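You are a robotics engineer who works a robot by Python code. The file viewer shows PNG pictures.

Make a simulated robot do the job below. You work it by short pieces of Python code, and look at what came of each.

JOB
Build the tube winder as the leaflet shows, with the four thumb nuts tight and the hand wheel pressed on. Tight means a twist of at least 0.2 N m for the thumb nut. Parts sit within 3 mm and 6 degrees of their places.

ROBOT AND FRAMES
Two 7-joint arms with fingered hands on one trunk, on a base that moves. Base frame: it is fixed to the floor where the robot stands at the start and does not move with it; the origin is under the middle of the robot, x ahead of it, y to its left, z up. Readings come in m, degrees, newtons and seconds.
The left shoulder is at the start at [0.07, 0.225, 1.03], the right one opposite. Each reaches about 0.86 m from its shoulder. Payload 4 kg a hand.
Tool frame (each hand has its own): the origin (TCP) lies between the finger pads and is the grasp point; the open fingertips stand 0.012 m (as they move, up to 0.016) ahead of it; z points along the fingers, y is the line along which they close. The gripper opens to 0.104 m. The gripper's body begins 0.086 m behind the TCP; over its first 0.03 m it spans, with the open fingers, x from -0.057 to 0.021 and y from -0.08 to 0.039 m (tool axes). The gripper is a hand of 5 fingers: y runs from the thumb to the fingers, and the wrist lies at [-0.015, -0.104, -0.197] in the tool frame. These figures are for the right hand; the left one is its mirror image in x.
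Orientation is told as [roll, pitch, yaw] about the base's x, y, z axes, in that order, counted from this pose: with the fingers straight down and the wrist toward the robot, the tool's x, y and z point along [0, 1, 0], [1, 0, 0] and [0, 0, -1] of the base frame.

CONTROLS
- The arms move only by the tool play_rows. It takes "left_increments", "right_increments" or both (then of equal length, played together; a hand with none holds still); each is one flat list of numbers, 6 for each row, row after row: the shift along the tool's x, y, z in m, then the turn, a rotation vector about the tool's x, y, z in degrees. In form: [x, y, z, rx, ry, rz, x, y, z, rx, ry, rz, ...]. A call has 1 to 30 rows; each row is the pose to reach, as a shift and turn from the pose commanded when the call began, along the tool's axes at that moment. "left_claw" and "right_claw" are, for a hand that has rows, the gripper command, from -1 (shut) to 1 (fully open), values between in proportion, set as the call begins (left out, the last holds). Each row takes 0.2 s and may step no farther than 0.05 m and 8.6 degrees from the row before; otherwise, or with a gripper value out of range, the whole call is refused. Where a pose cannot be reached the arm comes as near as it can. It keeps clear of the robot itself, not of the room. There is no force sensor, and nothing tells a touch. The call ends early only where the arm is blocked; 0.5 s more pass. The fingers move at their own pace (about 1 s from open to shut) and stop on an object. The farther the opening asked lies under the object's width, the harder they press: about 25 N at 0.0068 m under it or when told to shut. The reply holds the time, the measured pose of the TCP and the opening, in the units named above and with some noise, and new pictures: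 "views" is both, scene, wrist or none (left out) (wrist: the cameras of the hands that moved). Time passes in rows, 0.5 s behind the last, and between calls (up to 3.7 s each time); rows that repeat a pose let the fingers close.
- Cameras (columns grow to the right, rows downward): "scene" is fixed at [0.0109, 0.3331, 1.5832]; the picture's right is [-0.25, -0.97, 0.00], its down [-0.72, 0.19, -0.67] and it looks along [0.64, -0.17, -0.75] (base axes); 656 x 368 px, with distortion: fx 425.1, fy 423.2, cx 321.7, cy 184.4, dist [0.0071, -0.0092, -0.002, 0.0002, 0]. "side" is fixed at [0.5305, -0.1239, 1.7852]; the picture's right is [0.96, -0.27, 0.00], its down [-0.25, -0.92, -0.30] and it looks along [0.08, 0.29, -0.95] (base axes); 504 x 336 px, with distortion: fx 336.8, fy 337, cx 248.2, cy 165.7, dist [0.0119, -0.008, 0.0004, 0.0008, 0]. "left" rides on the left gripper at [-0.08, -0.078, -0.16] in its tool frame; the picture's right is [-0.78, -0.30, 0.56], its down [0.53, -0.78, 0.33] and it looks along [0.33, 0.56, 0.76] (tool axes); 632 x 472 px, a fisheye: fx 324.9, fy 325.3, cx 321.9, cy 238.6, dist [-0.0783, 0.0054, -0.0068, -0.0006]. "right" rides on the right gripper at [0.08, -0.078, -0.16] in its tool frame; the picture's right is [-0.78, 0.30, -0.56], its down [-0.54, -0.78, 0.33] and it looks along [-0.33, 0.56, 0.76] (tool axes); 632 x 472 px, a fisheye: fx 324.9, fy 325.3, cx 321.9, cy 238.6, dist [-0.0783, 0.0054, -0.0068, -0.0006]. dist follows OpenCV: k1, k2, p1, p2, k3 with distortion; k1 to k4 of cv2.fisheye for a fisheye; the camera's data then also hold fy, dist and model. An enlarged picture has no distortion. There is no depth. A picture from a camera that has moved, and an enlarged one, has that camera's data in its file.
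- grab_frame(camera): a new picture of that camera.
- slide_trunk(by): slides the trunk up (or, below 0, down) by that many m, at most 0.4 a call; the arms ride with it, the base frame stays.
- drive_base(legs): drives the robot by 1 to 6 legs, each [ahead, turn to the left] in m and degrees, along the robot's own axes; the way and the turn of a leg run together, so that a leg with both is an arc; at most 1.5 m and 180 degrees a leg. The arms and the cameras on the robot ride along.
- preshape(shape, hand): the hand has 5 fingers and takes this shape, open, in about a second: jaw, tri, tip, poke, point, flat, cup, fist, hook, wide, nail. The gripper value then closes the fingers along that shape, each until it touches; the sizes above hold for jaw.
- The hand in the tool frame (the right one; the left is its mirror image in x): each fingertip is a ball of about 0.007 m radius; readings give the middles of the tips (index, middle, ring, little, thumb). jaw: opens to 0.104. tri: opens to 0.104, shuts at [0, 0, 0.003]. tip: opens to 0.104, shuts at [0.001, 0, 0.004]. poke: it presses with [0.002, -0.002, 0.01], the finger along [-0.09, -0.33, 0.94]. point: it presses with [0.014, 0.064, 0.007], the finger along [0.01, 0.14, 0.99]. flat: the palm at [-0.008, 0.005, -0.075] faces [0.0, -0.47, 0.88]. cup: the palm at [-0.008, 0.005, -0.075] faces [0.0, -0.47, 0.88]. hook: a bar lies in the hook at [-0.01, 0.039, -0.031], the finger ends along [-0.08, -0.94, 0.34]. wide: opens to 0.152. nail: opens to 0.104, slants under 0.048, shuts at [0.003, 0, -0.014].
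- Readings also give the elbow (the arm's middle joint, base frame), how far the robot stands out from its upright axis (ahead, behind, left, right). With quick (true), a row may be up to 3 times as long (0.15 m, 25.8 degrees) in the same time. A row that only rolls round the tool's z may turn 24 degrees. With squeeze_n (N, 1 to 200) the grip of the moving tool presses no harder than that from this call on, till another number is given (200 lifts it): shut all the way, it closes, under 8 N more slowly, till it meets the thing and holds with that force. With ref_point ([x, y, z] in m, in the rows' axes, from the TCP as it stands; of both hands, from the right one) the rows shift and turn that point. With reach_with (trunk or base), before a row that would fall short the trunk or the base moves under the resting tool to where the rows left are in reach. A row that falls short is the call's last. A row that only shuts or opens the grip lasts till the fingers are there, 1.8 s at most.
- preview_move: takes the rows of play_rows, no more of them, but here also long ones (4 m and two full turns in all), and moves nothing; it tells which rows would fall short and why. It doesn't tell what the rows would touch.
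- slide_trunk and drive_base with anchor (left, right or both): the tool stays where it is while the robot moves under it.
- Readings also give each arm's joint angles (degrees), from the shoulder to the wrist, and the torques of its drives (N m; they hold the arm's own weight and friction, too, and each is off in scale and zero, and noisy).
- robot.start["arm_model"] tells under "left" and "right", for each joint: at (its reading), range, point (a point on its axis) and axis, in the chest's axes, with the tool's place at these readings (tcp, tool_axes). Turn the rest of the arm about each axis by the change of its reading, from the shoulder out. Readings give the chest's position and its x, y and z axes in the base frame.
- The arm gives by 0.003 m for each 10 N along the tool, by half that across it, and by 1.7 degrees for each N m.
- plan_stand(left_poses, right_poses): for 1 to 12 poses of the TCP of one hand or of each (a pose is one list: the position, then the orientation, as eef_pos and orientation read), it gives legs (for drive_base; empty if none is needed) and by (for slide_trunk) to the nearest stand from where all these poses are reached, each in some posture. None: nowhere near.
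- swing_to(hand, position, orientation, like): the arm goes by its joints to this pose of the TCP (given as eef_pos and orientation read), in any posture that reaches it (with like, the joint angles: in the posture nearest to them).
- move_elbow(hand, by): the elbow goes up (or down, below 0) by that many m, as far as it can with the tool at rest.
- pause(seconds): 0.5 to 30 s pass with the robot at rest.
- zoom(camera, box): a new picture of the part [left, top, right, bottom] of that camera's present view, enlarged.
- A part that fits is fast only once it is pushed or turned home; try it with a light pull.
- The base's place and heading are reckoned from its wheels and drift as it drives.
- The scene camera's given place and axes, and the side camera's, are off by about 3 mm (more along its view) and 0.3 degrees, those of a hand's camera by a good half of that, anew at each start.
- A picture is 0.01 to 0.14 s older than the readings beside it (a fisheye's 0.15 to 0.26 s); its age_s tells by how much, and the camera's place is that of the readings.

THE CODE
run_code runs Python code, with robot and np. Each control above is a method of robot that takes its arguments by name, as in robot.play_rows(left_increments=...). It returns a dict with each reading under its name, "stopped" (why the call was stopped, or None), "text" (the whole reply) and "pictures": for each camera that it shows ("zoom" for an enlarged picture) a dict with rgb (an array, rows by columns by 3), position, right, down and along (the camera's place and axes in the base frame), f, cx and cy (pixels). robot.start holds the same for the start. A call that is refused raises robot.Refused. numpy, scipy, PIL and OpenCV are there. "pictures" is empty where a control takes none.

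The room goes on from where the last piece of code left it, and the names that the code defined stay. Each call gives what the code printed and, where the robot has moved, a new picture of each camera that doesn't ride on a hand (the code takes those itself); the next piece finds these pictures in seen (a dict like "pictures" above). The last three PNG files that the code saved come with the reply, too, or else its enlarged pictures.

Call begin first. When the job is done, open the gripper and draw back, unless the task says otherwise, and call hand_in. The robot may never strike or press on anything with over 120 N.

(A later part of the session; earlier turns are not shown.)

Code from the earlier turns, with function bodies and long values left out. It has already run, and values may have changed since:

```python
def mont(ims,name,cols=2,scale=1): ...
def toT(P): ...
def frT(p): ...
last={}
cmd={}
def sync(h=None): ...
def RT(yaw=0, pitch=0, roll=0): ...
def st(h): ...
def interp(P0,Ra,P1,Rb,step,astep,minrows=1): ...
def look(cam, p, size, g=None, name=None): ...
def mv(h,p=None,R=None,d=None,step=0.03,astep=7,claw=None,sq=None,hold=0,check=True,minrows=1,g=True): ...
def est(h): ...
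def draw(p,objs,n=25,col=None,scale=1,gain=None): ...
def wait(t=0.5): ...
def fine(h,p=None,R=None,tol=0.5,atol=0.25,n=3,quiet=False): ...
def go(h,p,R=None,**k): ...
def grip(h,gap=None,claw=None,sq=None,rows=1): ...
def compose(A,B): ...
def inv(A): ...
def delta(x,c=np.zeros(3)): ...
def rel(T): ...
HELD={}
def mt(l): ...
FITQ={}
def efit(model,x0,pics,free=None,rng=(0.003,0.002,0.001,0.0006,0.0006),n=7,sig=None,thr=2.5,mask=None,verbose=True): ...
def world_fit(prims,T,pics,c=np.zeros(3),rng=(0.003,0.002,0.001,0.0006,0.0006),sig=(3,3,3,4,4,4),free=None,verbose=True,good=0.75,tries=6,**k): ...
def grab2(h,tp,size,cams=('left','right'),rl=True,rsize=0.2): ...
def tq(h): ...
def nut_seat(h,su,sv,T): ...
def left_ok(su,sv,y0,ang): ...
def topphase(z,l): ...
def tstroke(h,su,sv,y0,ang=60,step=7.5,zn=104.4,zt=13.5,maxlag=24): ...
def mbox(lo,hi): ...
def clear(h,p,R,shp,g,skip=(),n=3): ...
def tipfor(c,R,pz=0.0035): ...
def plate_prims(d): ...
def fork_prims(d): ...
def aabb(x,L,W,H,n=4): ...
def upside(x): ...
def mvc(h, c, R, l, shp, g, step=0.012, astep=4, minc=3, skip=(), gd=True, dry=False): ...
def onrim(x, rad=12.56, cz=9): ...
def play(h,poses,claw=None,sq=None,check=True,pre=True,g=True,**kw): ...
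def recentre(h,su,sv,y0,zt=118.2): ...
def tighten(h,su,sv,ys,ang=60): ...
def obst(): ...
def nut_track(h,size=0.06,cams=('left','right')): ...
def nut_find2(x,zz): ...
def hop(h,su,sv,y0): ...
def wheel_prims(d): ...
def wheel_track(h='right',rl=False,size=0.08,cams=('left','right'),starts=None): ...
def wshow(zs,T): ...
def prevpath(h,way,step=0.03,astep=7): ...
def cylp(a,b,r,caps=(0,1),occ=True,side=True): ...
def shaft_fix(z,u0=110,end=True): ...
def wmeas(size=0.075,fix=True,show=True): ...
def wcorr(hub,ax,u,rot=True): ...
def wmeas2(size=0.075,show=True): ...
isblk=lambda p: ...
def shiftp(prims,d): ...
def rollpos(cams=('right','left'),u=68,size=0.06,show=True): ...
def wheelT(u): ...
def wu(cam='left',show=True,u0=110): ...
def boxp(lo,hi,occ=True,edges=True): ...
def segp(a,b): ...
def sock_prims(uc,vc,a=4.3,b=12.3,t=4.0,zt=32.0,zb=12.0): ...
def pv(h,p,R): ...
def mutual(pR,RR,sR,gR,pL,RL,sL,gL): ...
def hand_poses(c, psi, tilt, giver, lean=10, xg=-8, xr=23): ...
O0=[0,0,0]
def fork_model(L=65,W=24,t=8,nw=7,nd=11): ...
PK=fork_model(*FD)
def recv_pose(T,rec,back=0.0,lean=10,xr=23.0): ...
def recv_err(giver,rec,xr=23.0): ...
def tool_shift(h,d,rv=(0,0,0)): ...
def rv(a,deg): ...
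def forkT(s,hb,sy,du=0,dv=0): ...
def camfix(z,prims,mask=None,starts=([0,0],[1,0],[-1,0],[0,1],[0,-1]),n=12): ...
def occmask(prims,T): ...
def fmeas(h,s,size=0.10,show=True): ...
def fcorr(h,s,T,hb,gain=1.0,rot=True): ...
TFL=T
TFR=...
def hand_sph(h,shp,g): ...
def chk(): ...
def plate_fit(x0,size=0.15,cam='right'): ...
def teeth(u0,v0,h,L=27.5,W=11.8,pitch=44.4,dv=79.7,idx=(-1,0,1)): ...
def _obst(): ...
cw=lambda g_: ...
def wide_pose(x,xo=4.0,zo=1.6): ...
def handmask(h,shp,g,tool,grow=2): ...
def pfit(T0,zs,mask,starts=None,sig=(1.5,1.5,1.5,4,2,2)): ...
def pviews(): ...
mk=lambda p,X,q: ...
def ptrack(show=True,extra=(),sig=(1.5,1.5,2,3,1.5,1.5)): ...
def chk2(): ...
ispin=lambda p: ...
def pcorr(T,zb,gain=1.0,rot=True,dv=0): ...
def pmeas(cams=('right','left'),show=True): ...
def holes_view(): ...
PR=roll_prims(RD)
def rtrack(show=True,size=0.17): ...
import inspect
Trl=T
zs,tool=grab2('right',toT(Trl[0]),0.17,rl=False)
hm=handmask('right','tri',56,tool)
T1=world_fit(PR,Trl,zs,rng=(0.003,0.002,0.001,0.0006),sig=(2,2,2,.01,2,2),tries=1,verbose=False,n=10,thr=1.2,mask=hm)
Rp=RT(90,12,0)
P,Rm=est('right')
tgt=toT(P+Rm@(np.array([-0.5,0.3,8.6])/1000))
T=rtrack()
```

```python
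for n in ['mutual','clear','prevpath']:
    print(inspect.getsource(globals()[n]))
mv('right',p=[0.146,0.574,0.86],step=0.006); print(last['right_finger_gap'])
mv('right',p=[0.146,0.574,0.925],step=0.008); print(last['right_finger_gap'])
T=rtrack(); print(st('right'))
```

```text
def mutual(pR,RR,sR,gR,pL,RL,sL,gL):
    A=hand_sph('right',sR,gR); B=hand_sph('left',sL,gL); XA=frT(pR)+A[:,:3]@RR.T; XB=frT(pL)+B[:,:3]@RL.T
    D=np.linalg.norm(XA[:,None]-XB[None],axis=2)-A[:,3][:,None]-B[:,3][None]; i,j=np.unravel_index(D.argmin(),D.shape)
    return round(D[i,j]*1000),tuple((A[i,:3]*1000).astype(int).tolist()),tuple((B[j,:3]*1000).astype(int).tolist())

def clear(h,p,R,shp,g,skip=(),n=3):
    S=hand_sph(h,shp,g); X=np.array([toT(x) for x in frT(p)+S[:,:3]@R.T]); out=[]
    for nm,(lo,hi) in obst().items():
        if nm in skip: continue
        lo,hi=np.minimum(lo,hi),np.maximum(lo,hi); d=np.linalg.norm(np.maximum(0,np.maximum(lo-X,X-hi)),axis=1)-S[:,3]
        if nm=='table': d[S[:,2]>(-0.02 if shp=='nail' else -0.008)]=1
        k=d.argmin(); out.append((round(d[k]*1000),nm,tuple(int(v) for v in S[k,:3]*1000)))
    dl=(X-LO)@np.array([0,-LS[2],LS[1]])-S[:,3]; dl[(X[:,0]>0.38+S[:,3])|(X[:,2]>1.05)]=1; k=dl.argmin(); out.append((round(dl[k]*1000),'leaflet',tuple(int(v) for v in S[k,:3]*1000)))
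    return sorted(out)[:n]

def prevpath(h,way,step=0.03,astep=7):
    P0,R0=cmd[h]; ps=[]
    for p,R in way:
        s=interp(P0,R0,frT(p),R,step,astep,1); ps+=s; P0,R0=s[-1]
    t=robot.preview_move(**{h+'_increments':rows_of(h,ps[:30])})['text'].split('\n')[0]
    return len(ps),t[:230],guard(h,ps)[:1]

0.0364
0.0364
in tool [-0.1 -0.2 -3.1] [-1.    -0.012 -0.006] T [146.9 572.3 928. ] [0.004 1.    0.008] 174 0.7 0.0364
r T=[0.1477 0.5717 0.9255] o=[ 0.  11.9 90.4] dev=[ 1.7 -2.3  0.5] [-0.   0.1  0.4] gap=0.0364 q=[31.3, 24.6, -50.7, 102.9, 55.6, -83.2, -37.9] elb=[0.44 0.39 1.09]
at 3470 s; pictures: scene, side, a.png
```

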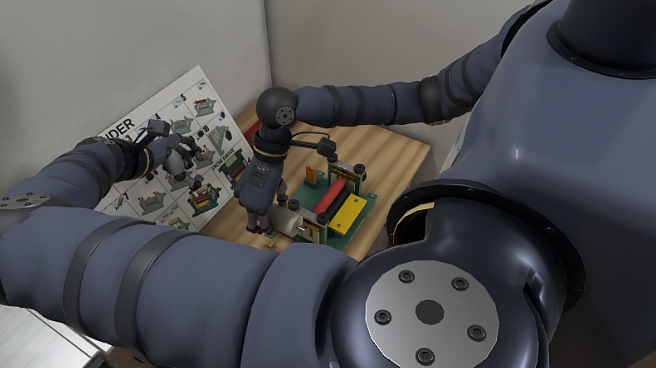

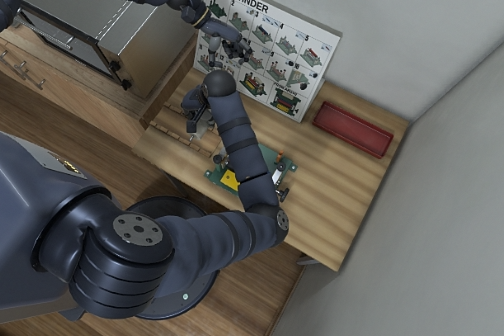

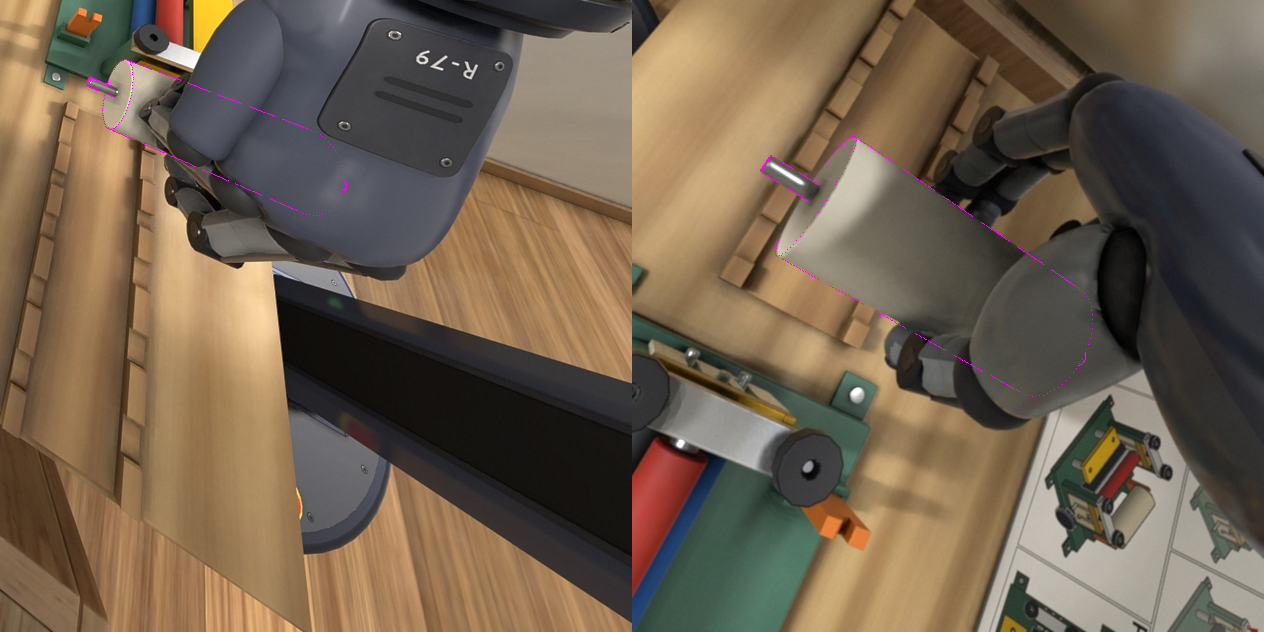

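```python
Rq=RT(0,12,0); Rmid=RT(45,12,0)
pL,RL_=toT(cmd['left'][0]),cmd['left'][1]
way=[([0.146,0.574,0.925],RT(90,12,0)),([0.22,0.595,0.925],Rmid),([0.309,0.627,0.915],Rq)]
worst=[]
for (a,Ra),(b,Rb) in zip(way[:-1],way[1:]):
    for P,Rr in interp(frT(a),Ra,frT(b),Rb,0.02,10,1):
        worst.append((mutual(toT(P),Rr,'tri',45,pL,RL_,'nail',42)[0],clear('right',toT(P),Rr,'tri',45,('roll','roll_shaft'),1)[0]))
print(worst)
print(prevpath('right',way[1:]))
print(st('left'))
```

```text
[(65, (46, 'nut-84,36', (0, -29, 3))), (67, (42, 'nut-84,36', (0, -29, 3))), (75, (41, 'nut-84,36', (0, -29, 3))), (85, (41, 'nut-84,36', (0, -29, 3))), (88, (36, 'nut-84,36', (8, 29, 3))), (96, (36, 'nut-84,36', (8, 29, 3))), (102, (41, 'nut-84,36', (8, 29, 3))), (108, (51, 'nut-84,36', (8, 29, 3))), (120, (64, 'nut-84,36', (0, -29, 3))), (136, (72, 'rollers', (0, -29, 3)))]
(14, 'every row is in reach', [])
l T=[0.1427 0.7325 0.9692] o=[-34.8   0.1 -49.9] dev=[ 2.7  2.5 -0.8] [0.1 0.2 0.1] gap=0.0425 q=[80.0, 14.2, -116.8, 56.4, -21.6, 36.7, 143.2] elb=[-0.19  0.55  1.27]
at 3470 s; pictures: scene, side
```

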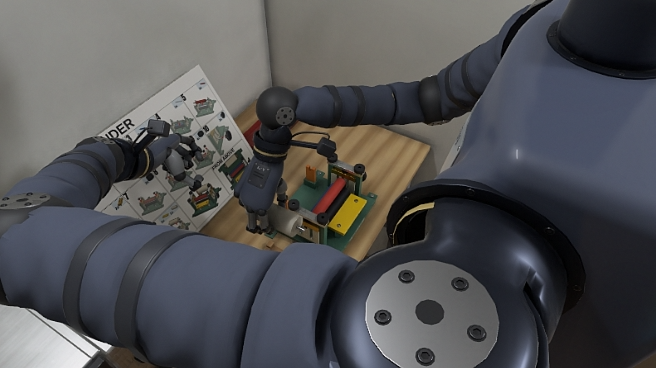

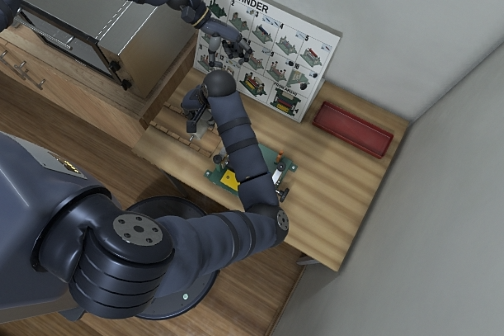

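```python
SKP=('roll','roll_shaft')
mvc('right',[0.22,0.595,0.925],Rmid,O0,'tri',45,step=0.01,astep=4,skip=SKP); print(last['right_finger_gap'],st('right'))
mvc('right',[0.309,0.627,0.915],Rq,O0,'tri',45,step=0.01,astep=4,skip=SKP); print(last['right_finger_gap'])
fine('right')
T=rtrack(size=0.2); print(st('right'), np.round(rel(T),1))
```

```text
0.0364 r T=[0.2194 0.5934 0.9258] o=[-0.1 11.9 45.3] dev=[-0.6 -1.6  0.8] [0.1 0.  0.3] gap=0.0364 q=[20.8, 31.0, -39.0, 110.7, 38.8, -79.9, -1.4] elb=[0.47 0.33 1.07]
0.0364
fine r [0.309 0.627 0.915] [-0.5  0.  -0.4] [0.19 0.21 0.  ]
in tool [-0.5 -0.2 -3.4] [-1.    -0.002  0.009] T [309.1 627.5 918. ] [ 1.    -0.004 -0.012] 166 0.53 0.0364
r T=[0.3085 0.6265 0.9148] o=[ 0.2 11.8 -0.1] dev=[-0.5 -0.5 -0.2] [ 0.2  0.2 -0.1] gap=0.0364 q=[13.0, 30.0, -25.8, 109.3, 21.1, -83.9, 30.3] elb=[0.47 0.3  1.06] [ -0.   83.1 158.    0.1   0.7  -0.4]
at 3479 s; pictures: scene, side, a.png
```

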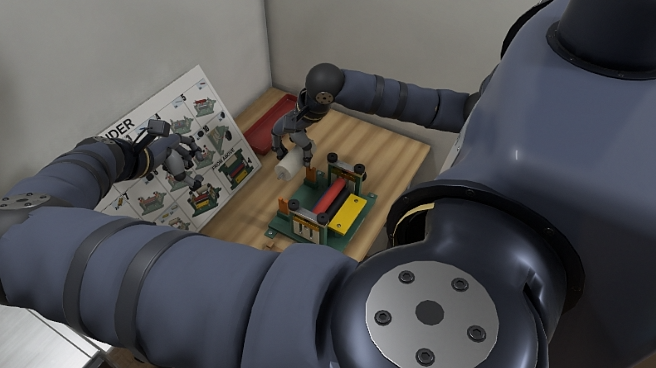

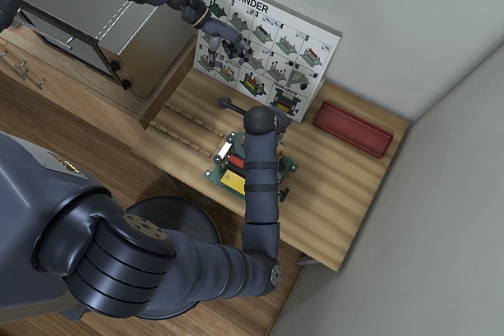

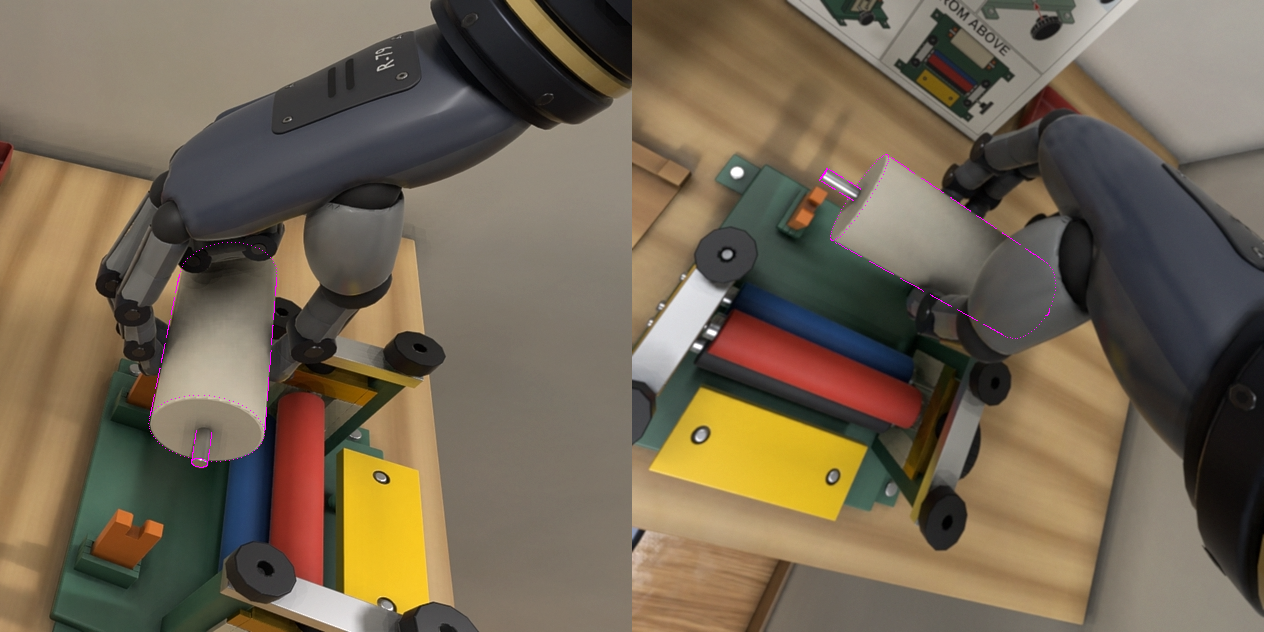

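```python
print(clear('right',[0.309,0.627,0.827],Rq,'tri',56,SKP,4), clear('right',[0.309,0.627,0.827],Rq,'tri',45,SKP,4))
print('forks',np.round(rel(TFL),1),np.round(rel(TFR),1))
mvc('right',[0.309,0.627,0.864],Rq,O0,'tri',45,step=0.008,astep=4,skip=SKP); fine('right')
T=rtrack(size=0.2); print(st('right'), np.round(rel(T),1))
ims=[look(c,mt([u,82.5,85]),0.09)['rgb'] for c,u in (('left',-60),('right',-60))]
for c in('scene','side'):
    ims.append(look(c,mt([0,82.5,85]),0.22)['rgb'])
mont(ims,'b.png')
```

```text
[(5, 'rollers', (0, -47, -15)), (18, 'forkR', (-42, 9, -37)), (38, 'mplate', (-9, 35, 3)), (44, 'forkL', (8, 35, 3))] [(9, 'rollers', (0, -41, -15)), (18, 'forkR', (-42, 9, -37)), (38, 'mplate', (8, 29, 3)), (42, 'forkL', (8, 29, 3))]
forks [-63.8  82.4  45.1 132.3 -90.   47.5] [ 63.8  82.3  45.  -92.5 -90.   92.6]
fine r [0.309 0.627 0.864] [ 0.6  0.2 -1.4] [-0.25 -0.05  0.02]
in tool [-0.4 -0.2 -3.3] [-1.    -0.005  0.004] T [310.  627.7 865.9] [ 1.    -0.005 -0.002] 184 0.6 0.0368
r T=[0.3102 0.6264 0.8624] o=[-0.1 12.3  0. ] dev=[ 1.2 -0.6 -1.6] [-0.3 -0.1  0. ] gap=0.0368 q=[10.9, 28.5, -27.5, 102.1, 18.5, -75.9, 29.3] elb=[0.46 0.29 1.05] [  0.9  83.3 105.9  -0.4   0.1  -0.4]
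at 3486 s; pictures: scene, side, a.png, b.png
```

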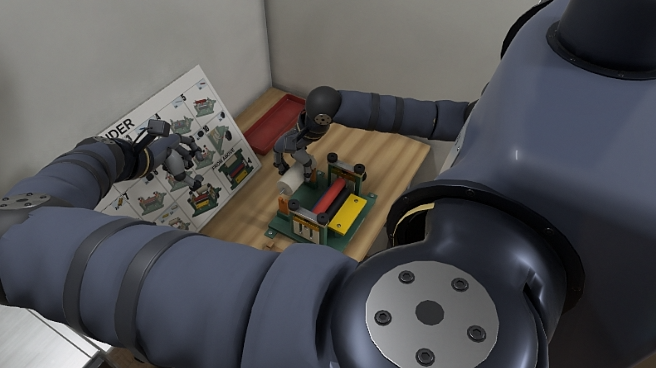

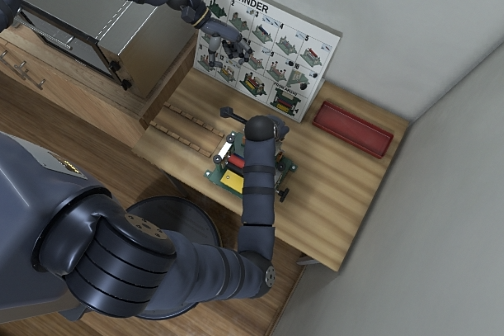

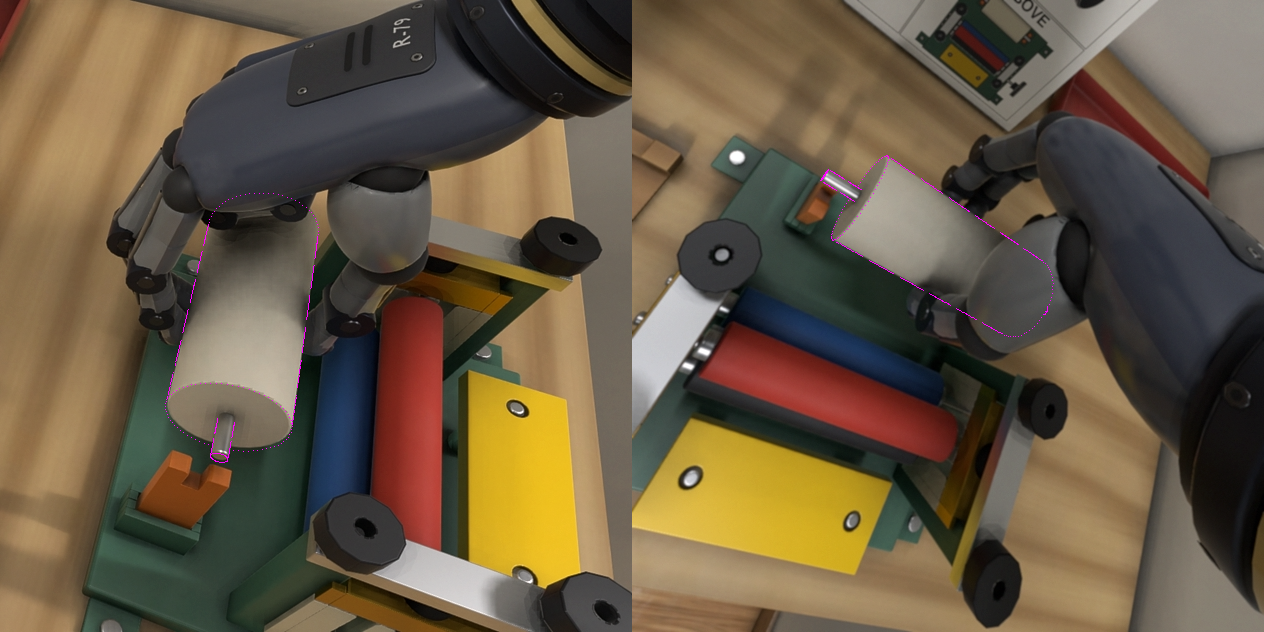

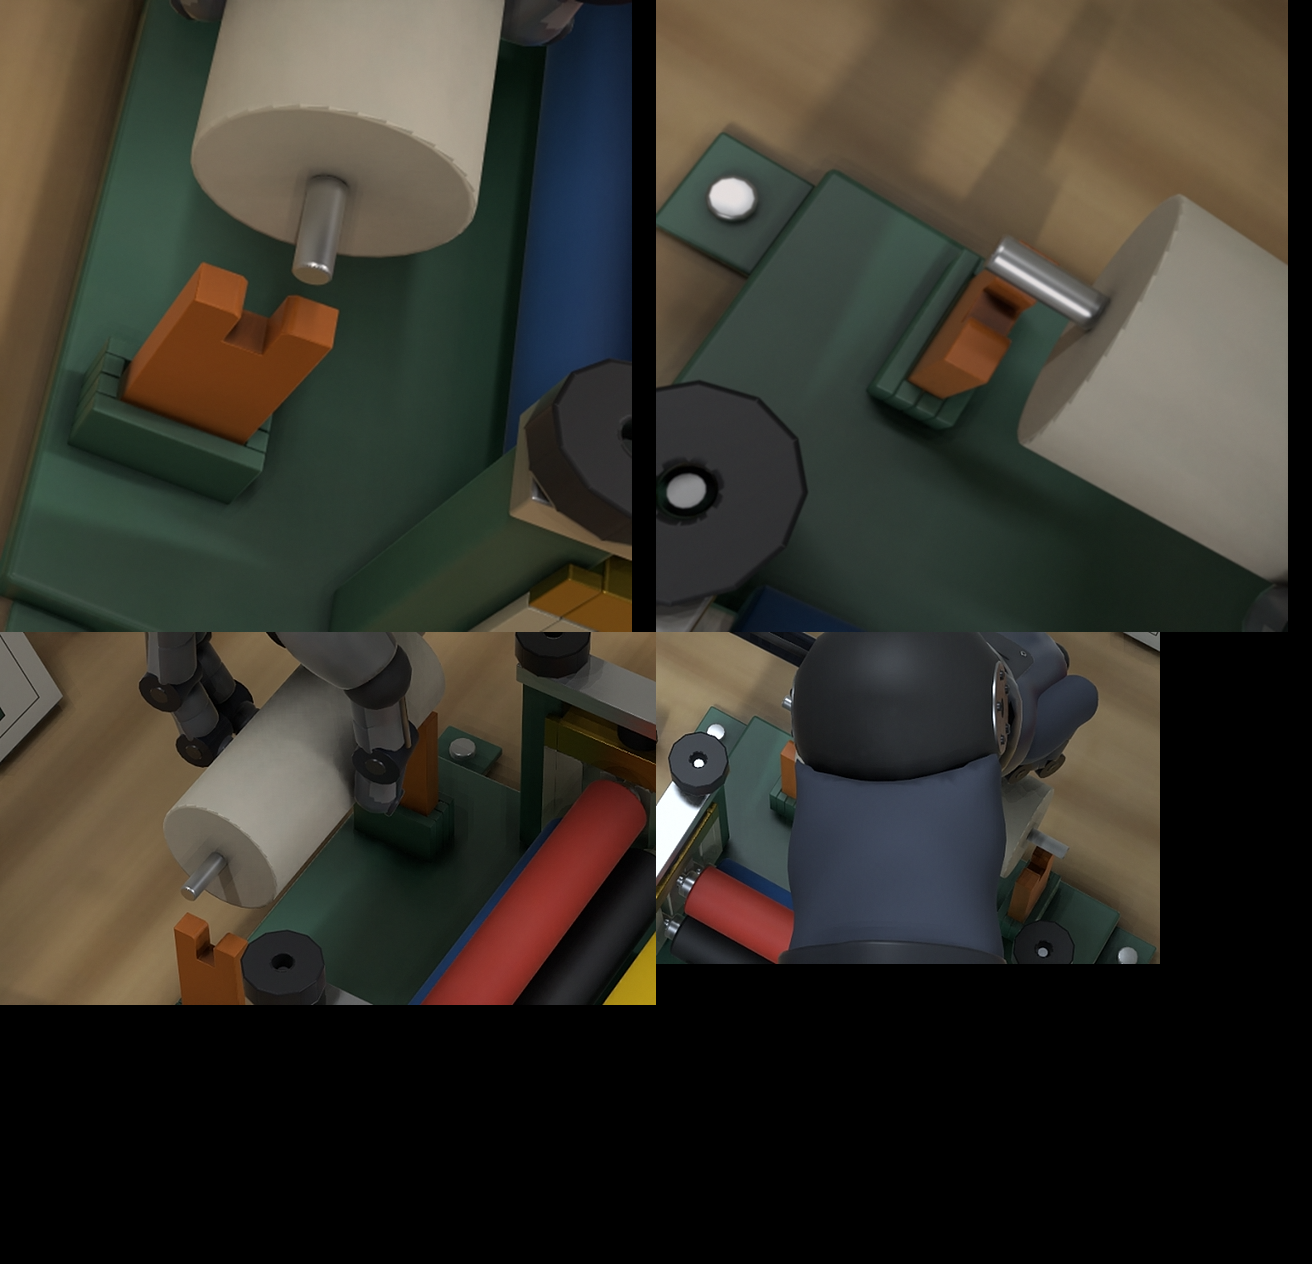

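```python
def camfixT(z,prims,T,mask=None,starts=([0,0],[1,0],[-1,0],[0,1],[0,-1],[2,0],[-2,0],[0,2],[0,-2]),n=12):
    best=None
    for s in starts:
        x=efit(lambda x,p:(prims,(T[0]+(z['right']*x[0]+z['down']*x[1])/1000,T[1])),s,[z],rng=(0.0015,0.001,0.0006,0.0004),n=n,sig=[3,3],thr=1.0,verbose=False,mask=mask)
        if best is None or FITQ['n']>best[0]: best=(FITQ['n'],x)
    x=best[1]; d=(z['right']*x[0]+z['down']*x[1])/1000; z['position']=z['position']-d; z['fixd']=-d; return best[0],np.round(x,1)
def rmeas(show=True,size=0.085):
    wait(); T0=compose(est('right'),HELD['right']); zc=rel(T0)[2]
    zs=[look(c,mt([-56,82.5,(zc+55)/2]),size) for c in('left','right')]
    for z,c in zip(zs,('left','right')): z['cam']=c
    om=occmask(PR,T0); sh=[camfixT(z,PK,TFL,om) for z in zs]
    res=[]
    for s in([0]*6,[1.5,0,0,0,0,0],[-1.5,0,0,0,0,0],[0,1,0,0,0,0],[0,-1,0,0,0,0],[0,0,1,0,0,0],[0,0,-1,0,0,0]):
        T1=world_fit(PR,compose(T0,delta(np.array(s,float))),zs,rng=(0.002,0.001,0.0006,0.0005),sig=(2,2,2,.01,.3,.3),tries=1,verbose=False,n=16,thr=1.2,mask=occmask(PK,TFL)); res.append((FITQ['n'],T1))
    n_,T=max(res,key=lambda r:r[0])
    eL=rel((T[0]-T[1][:,0]*0.06,T[1]))[:3]; eR=rel((T[0]+T[1][:,0]*0.06,T[1]))[:3]
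    print('centre',np.round(rel(T)[:3],1),'L',np.round(eL,1),'R',np.round(eR,1),'pred',np.round(rel(T0)[:3],1),n_,sh,last['right_finger_gap'])
    if show:
        ims=[draw(z,[(PR,T),(PK,TFL)]) for z in zs]
        zz=look('side',mt([60,82.5,(zc+60)/2]),0.10); s2=camfixT(zz,PK,TFR,om); print(s2)
        ims+= [draw(zz,[(PR,T),(PK,TFR)]), zz['rgb']]
        mont(ims,'a.png')
    return T
go('right',[0.3085,0.6262,0.8435],Rq,step=0.005)
T=rmeas()
```

```text
fine r [0.3085 0.6262 0.8435] [-0.8  1.   0.4] [ 0.32 -0.17  0.01]
centre [-1.4 82.9 87.4] L [-61.4  82.9  87.3] R [58.6 83.  87.5] pred [-1.  83.4 87.2] 301 [(164, array([-0.4, -0.6])), (107, array([ 0.9, -0.5]))] 0.0368
(84, array([2.2, 1. ]))
at 3491 s; pictures: scene, side, a.png
```

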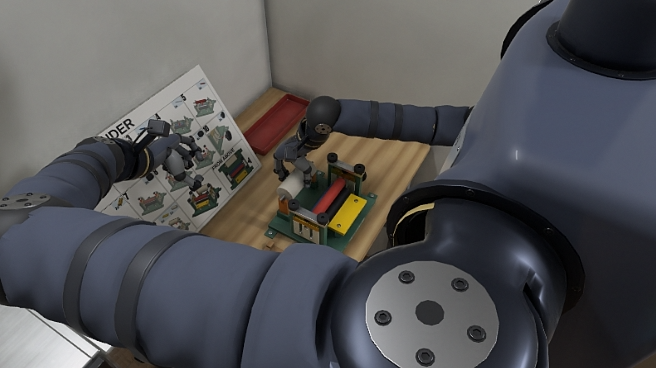

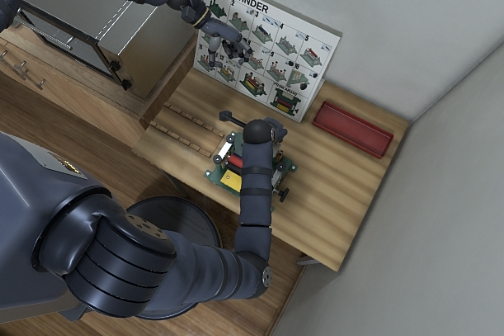

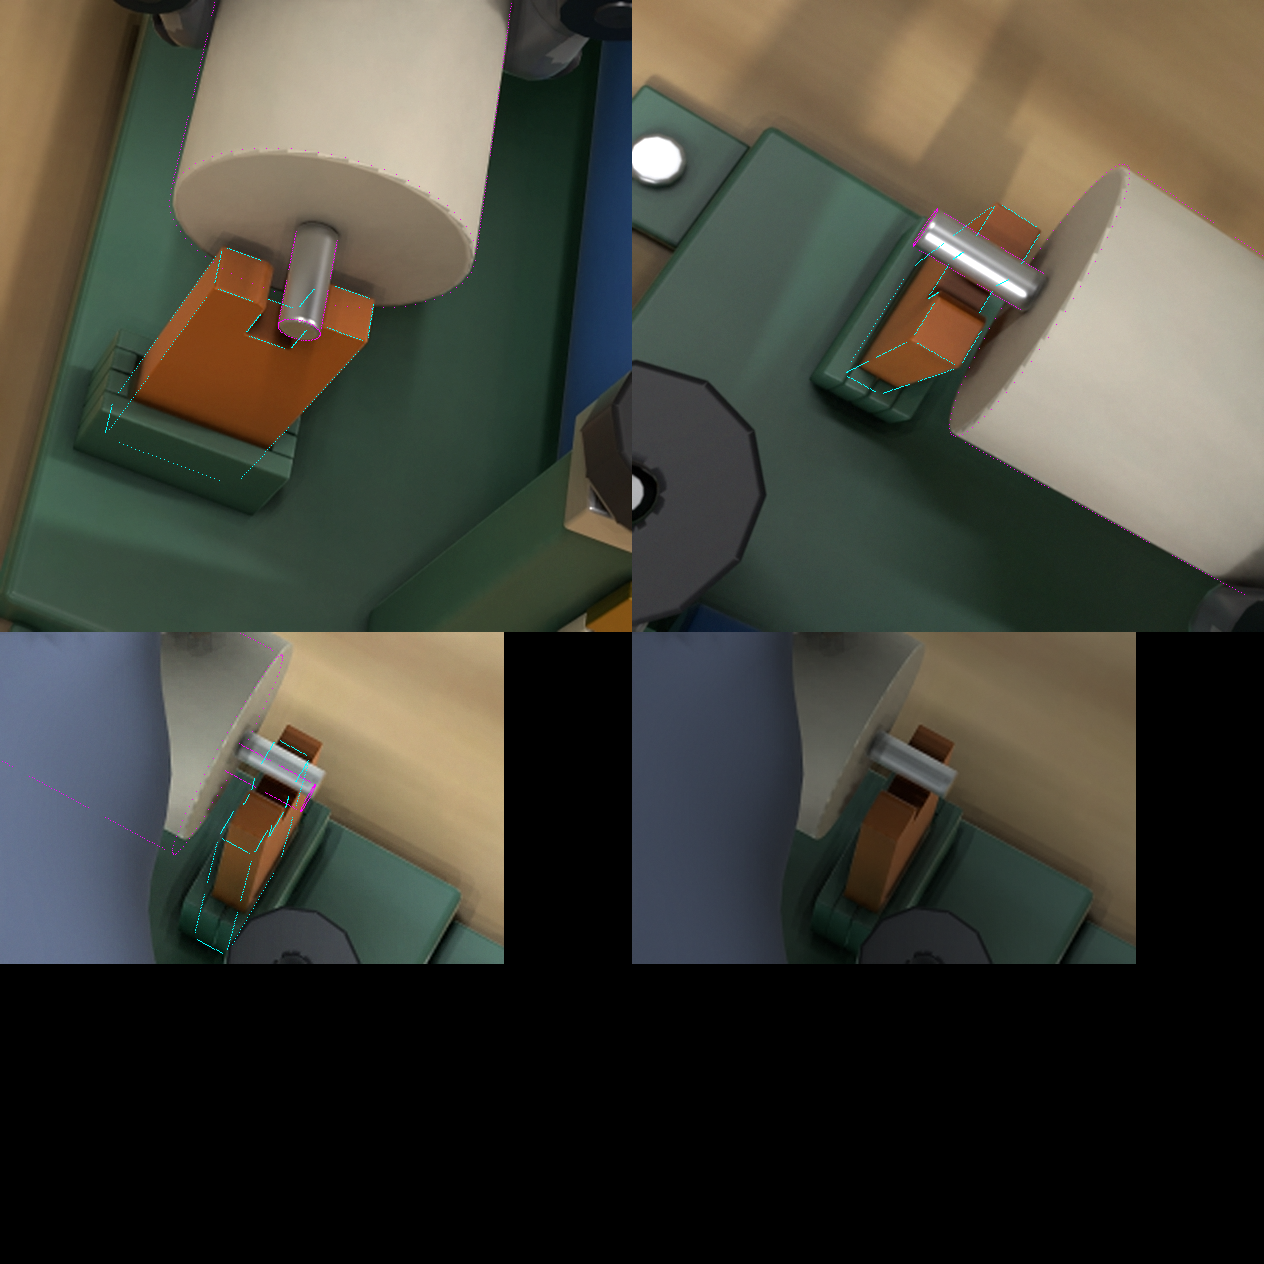

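```python
def rstep(T,zt,u=0,v=82.4):
    c=rel(T)[:3]; P,Rm=est('right'); p=toT(P)+(mt([u,v,zt])-mt(c)); mv('right',p=p,R=Rq,step=0.002); fine('right',p,Rq,tol=0.6,atol=0.35,n=2); return p
p=rstep(T,82); T=rmeas()
```

```text
fine r [0.3091 0.6267 0.8385] [ 0.2  0.1 -0.1] [ 0.34 -0.2   0.03]
centre [-0.4 83.1 83.1] L [-60.4  82.9  83.3] R [59.6 83.3 82.9] pred [ 0.6 83.3 81.9] 293 [(153, array([-0.4, -0.6])), (108, array([1.2, 0. ]))] 0.0352
(102, array([2.8, 1.1]))
at 3493 s; pictures: scene, side, a.png
```

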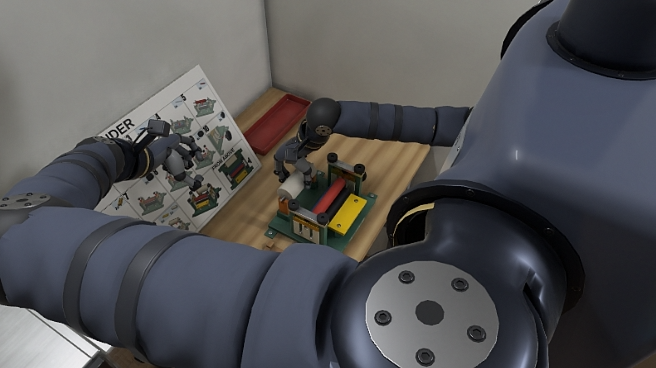

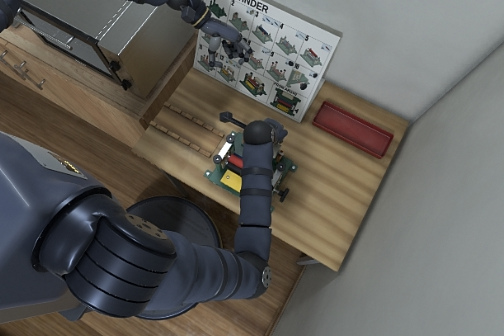

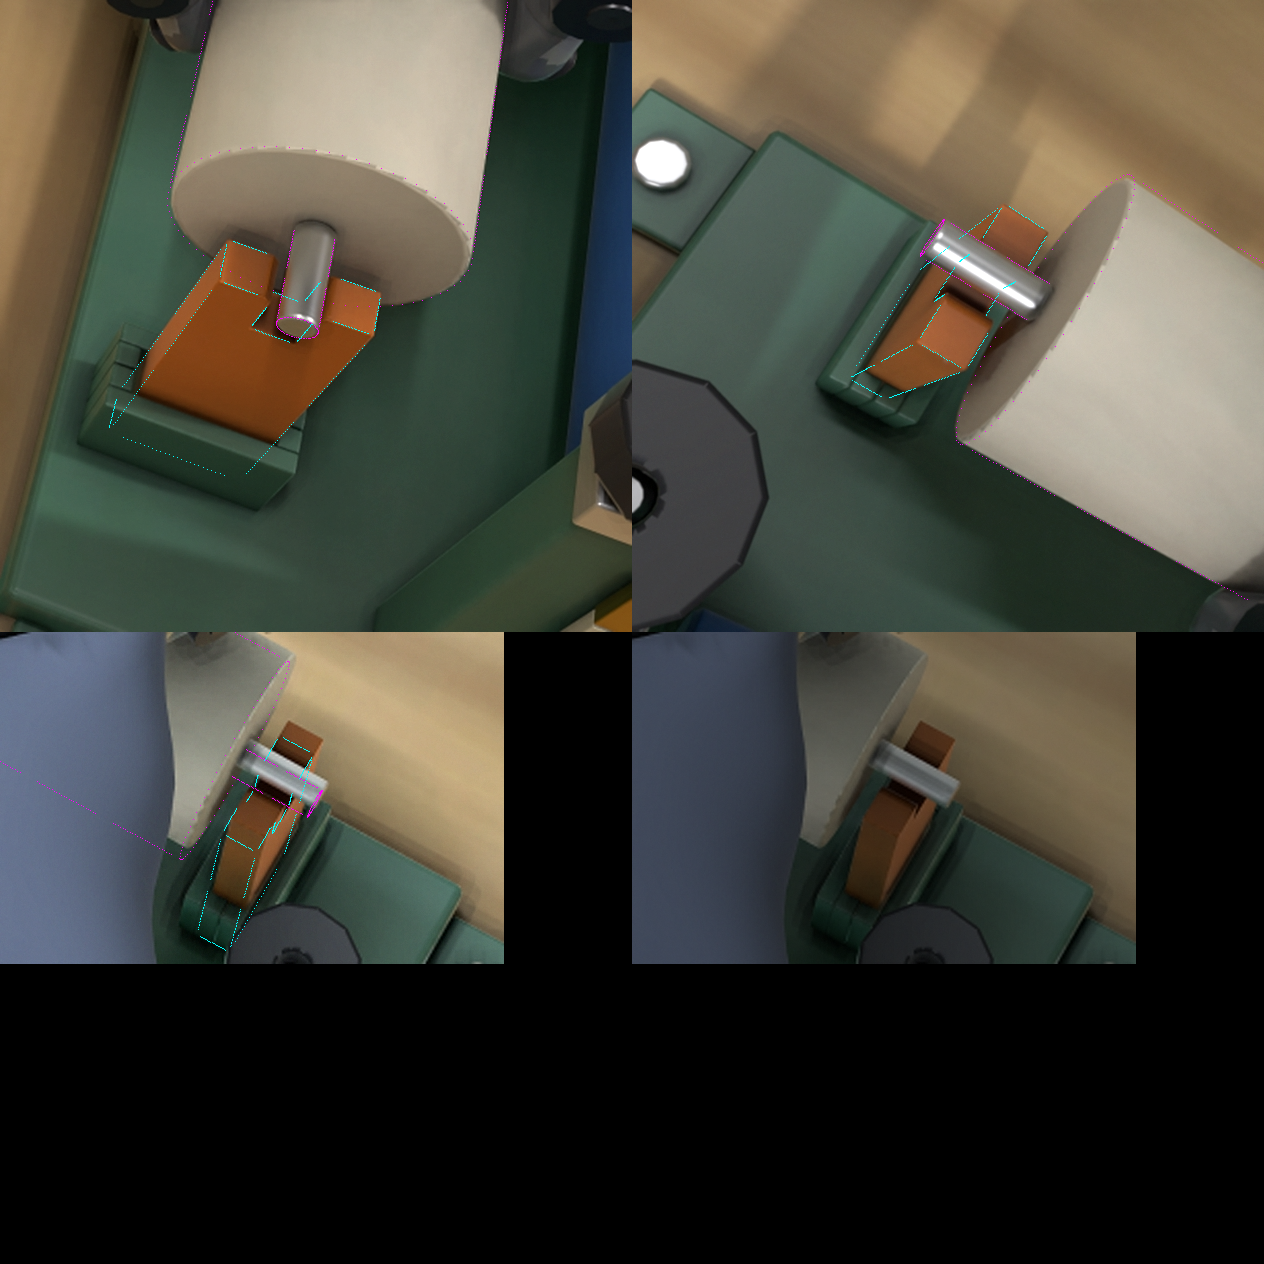

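```python
HELD['right']=compose(inv(est('right')),T)
p=rstep(T,75.5); T=rmeas(); print(st('right'),last['right_fingertips'])
```

```text
fine r [0.3097 0.6264 0.831 ] [-0.1  0.2  0.4] [ 0.16  0.27 -0.01]
centre [ 0.3 82.2 74.1] L [-59.7  82.9  74.8] R [60.3 81.6 73.4] pred [-0.1 82.7 75.9] 284 [(150, array([-0.8, -0.8])), (120, array([ 1.3, -0.9]))] 0.0353
(90, array([2.6, 1.1]))
r T=[0.3101 0.6257 0.8305] o=[ 0.2 11.9 -0. ] dev=[ 0.4 -0.7 -0.5] [ 0.1  0.2 -0. ] gap=0.0353 q=[9.6, 27.3, -28.2, 97.4, 16.9, -70.2, 28.8] elb=[0.46 0.28 1.05] [[0.0104, 0.0243, 0.0035], [-0.0086, 0.0247, 0.0034], [-0.0256, -0.0054, -0.0664], [-0.0377, -0.0048, -0.0712], [0.0016, -0.0264, 0.0034]]
at 3496 s; pictures: scene, side, a.png
```

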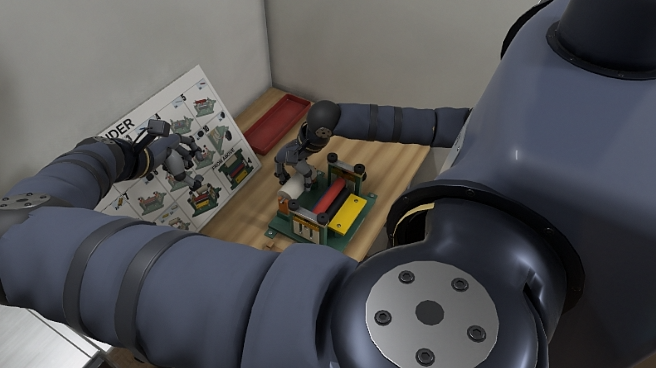

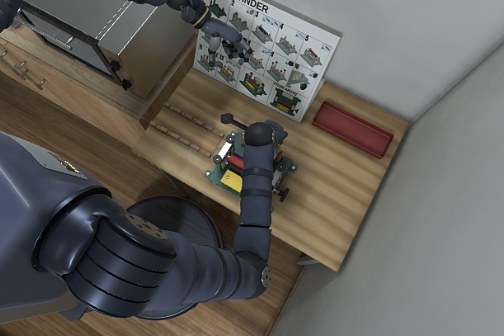

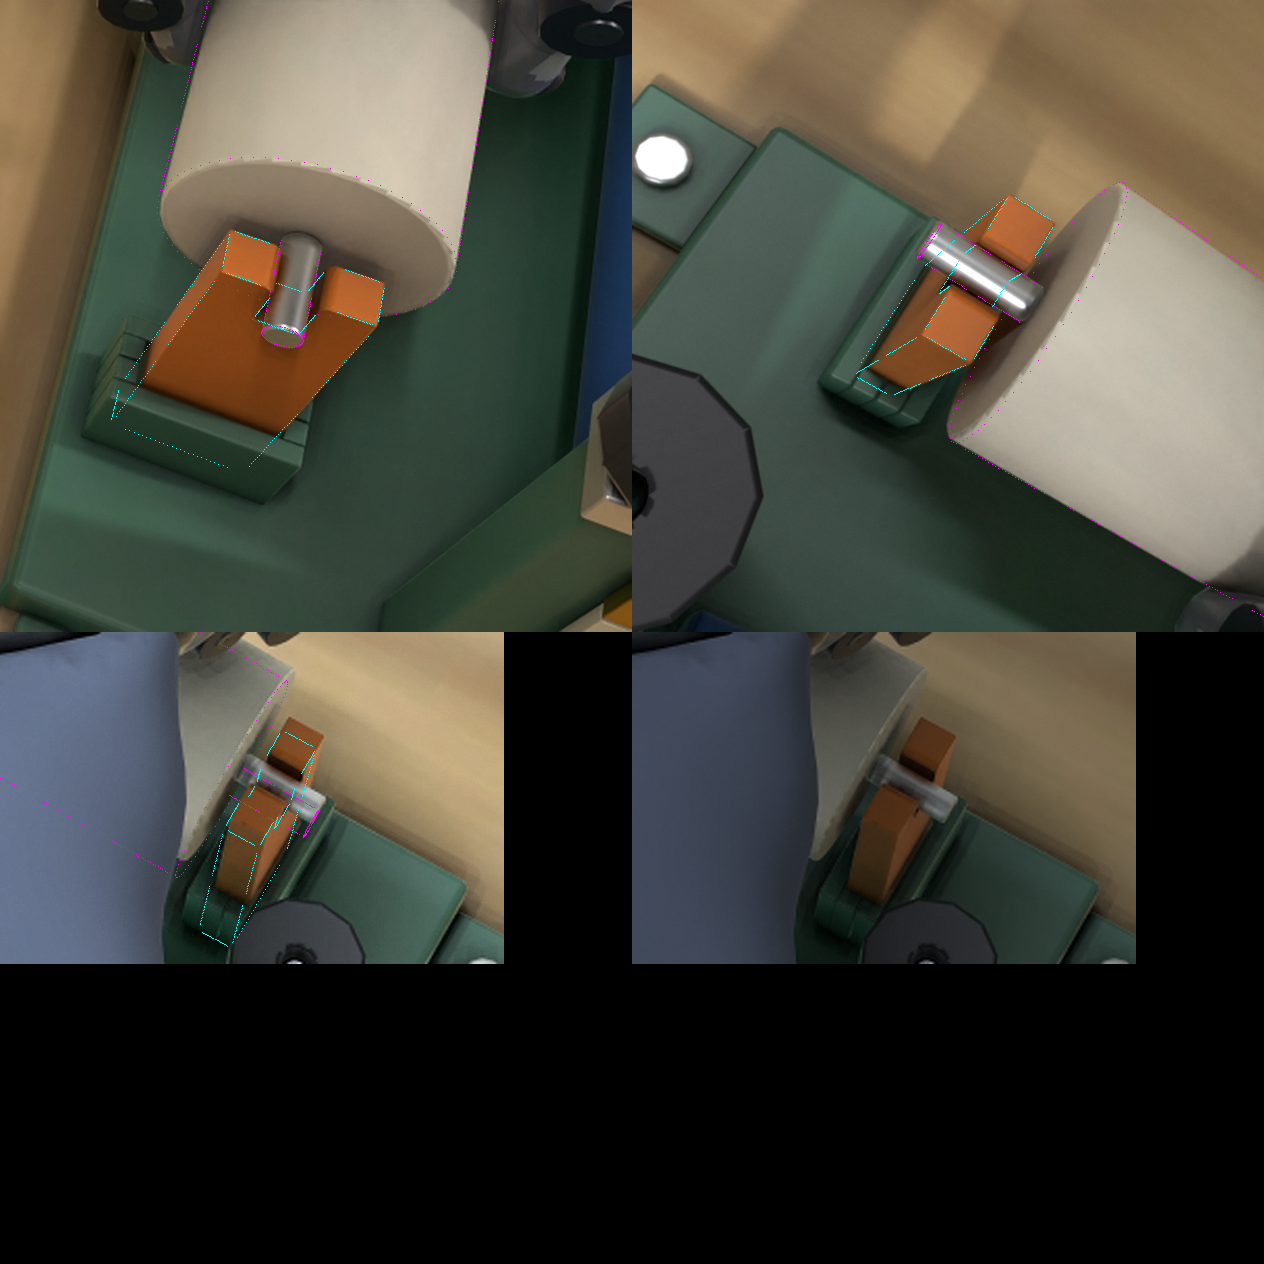

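```python
mv('right',d=[0,0,-0.0048],step=0.0016); T=rmeas(); print(st('right'),last['right_fingertips'])
```

```text
centre [-1.  82.3 69.8] L [-60.9  82.9  70.3] R [59.  81.8 69.3] pred [-1.  82.5 71. ] 266 [(149, array([-0.8, -0.7])), (122, array([ 0.6, -0.6]))] 0.0353
(76, array([1.1, 0.3]))
r T=[0.3098 0.6261 0.8259] o=[ 0.2 11.9 -0. ] dev=[ 0.  -0.4 -0.3] [ 0.1  0.2 -0. ] gap=0.0353 q=[9.5, 27.1, -28.4, 96.7, 16.7, -69.6, 28.8] elb=[0.46 0.29 1.05] [[0.0089, 0.0247, 0.0037], [-0.0086, 0.0247, 0.0034], [-0.0256, -0.0054, -0.0664], [-0.0377, -0.0048, -0.0712], [0.0016, -0.0264, 0.0034]]
at 3498 s; pictures: scene, side, a.png
```

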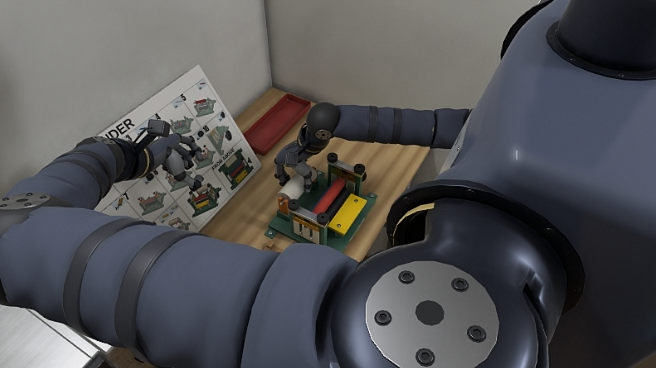

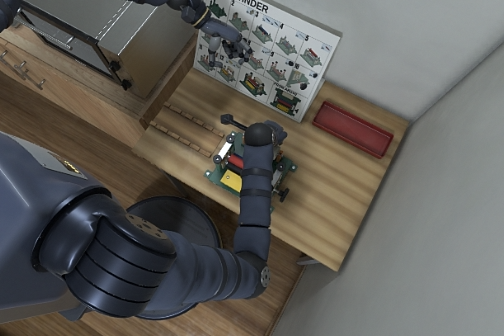

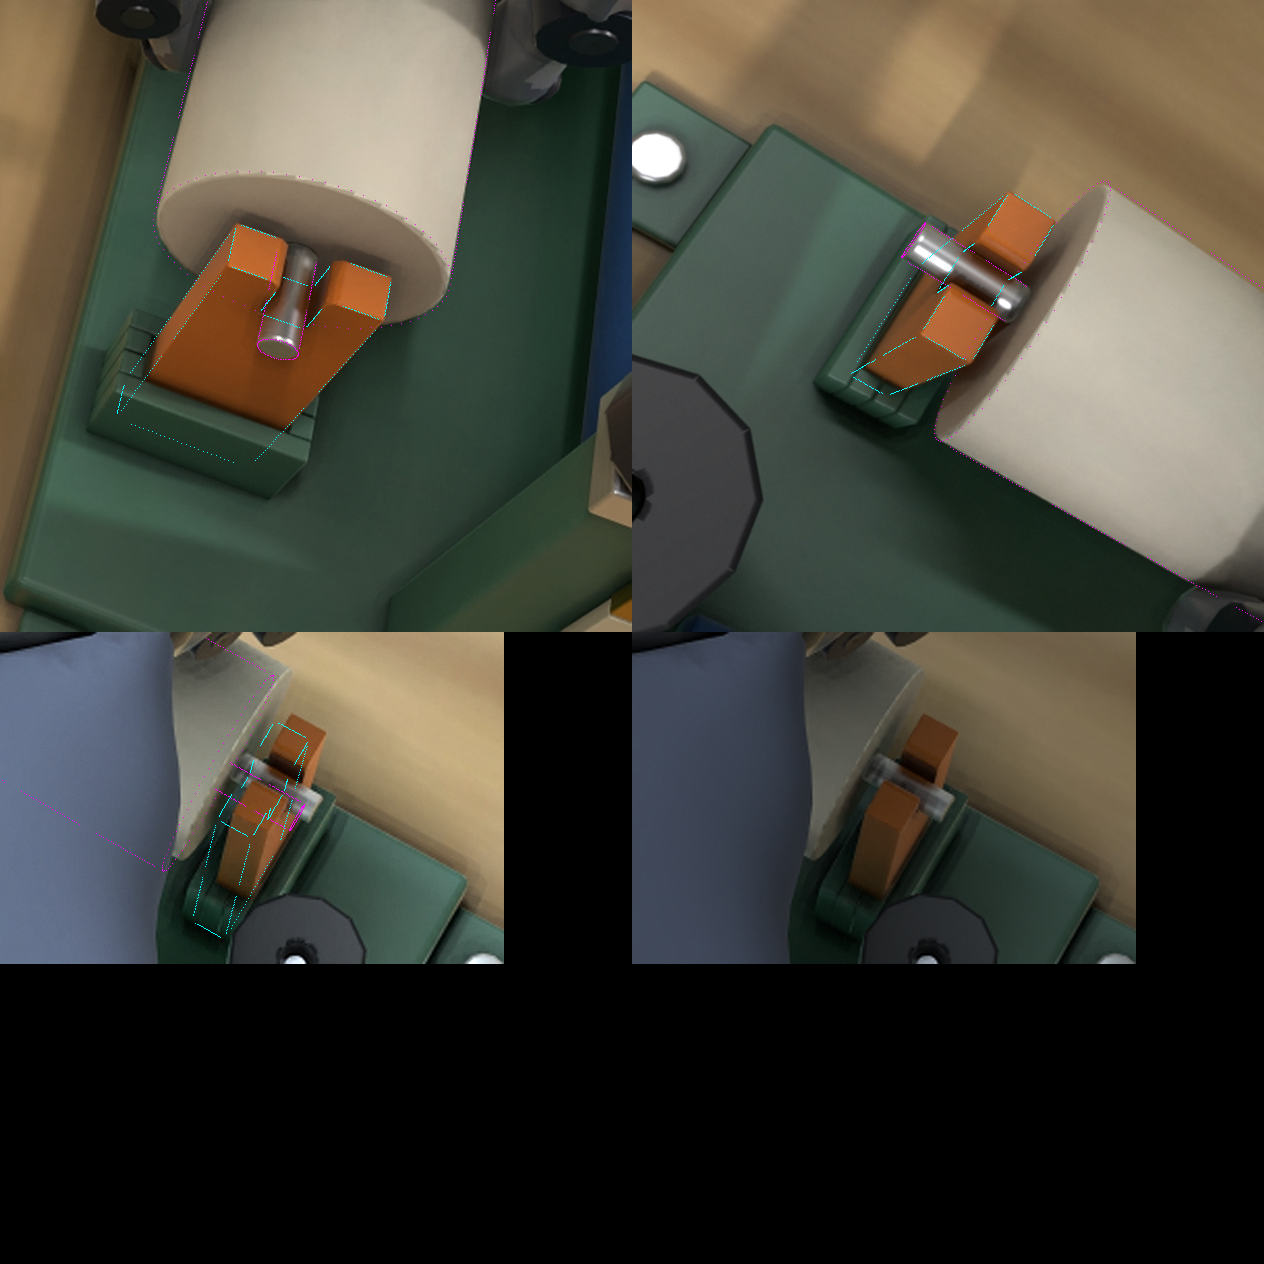

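```python
Tseat=T
grip('right',gap=0.043,sq=14,rows=3)
grip('right',gap=0.055,rows=2)
wait(); HELD['right']=compose(inv(est('right')),Tseat)
T=rmeas(); Tseat=T; print(st('right'))
mont([look('left',mt([0,82.5,75]),0.2)['rgb'],look('right',mt([0,82.5,75]),0.2)['rgb']],'b.png')
```

```text
gap 0.0424 [[0.0077, 0.0277, 0.0037], [-0.0089, 0.0288, 0.0038], [-0.0253, -0.0073, -0.0575], [-0.0362, -0.0073, -0.0632], [-0.0005, -0.0315, 0.0038]]
gap 0.053 [[0.0087, 0.0339, 0.0044], [-0.0095, 0.0349, 0.0039], [-0.0253, -0.0069, -0.0554], [-0.036, -0.008, -0.0623], [0.0006, -0.0353, 0.0028]]
centre [-0.8 82.3 69.2] L [-60.8  82.1  69.7] R [59.2 82.6 68.7] pred [-0.9 82.3 69.8] 285 [(166, array([-0.5, -0.5])), (123, array([ 0.7, -0. ]))] 0.053
(87, array([2.8, 1.2]))
r T=[0.3086 0.6254 0.8277] o=[ 0.2 11.9 -0. ] dev=[-1.1 -1.1  1.5] [ 0.1  0.2 -0. ] gap=0.053 q=[9.4, 27.0, -28.4, 96.7, 16.6, -69.6, 28.8] elb=[0.46 0.29 1.05]
at 3501 s; pictures: scene, side, a.png, b.png
```

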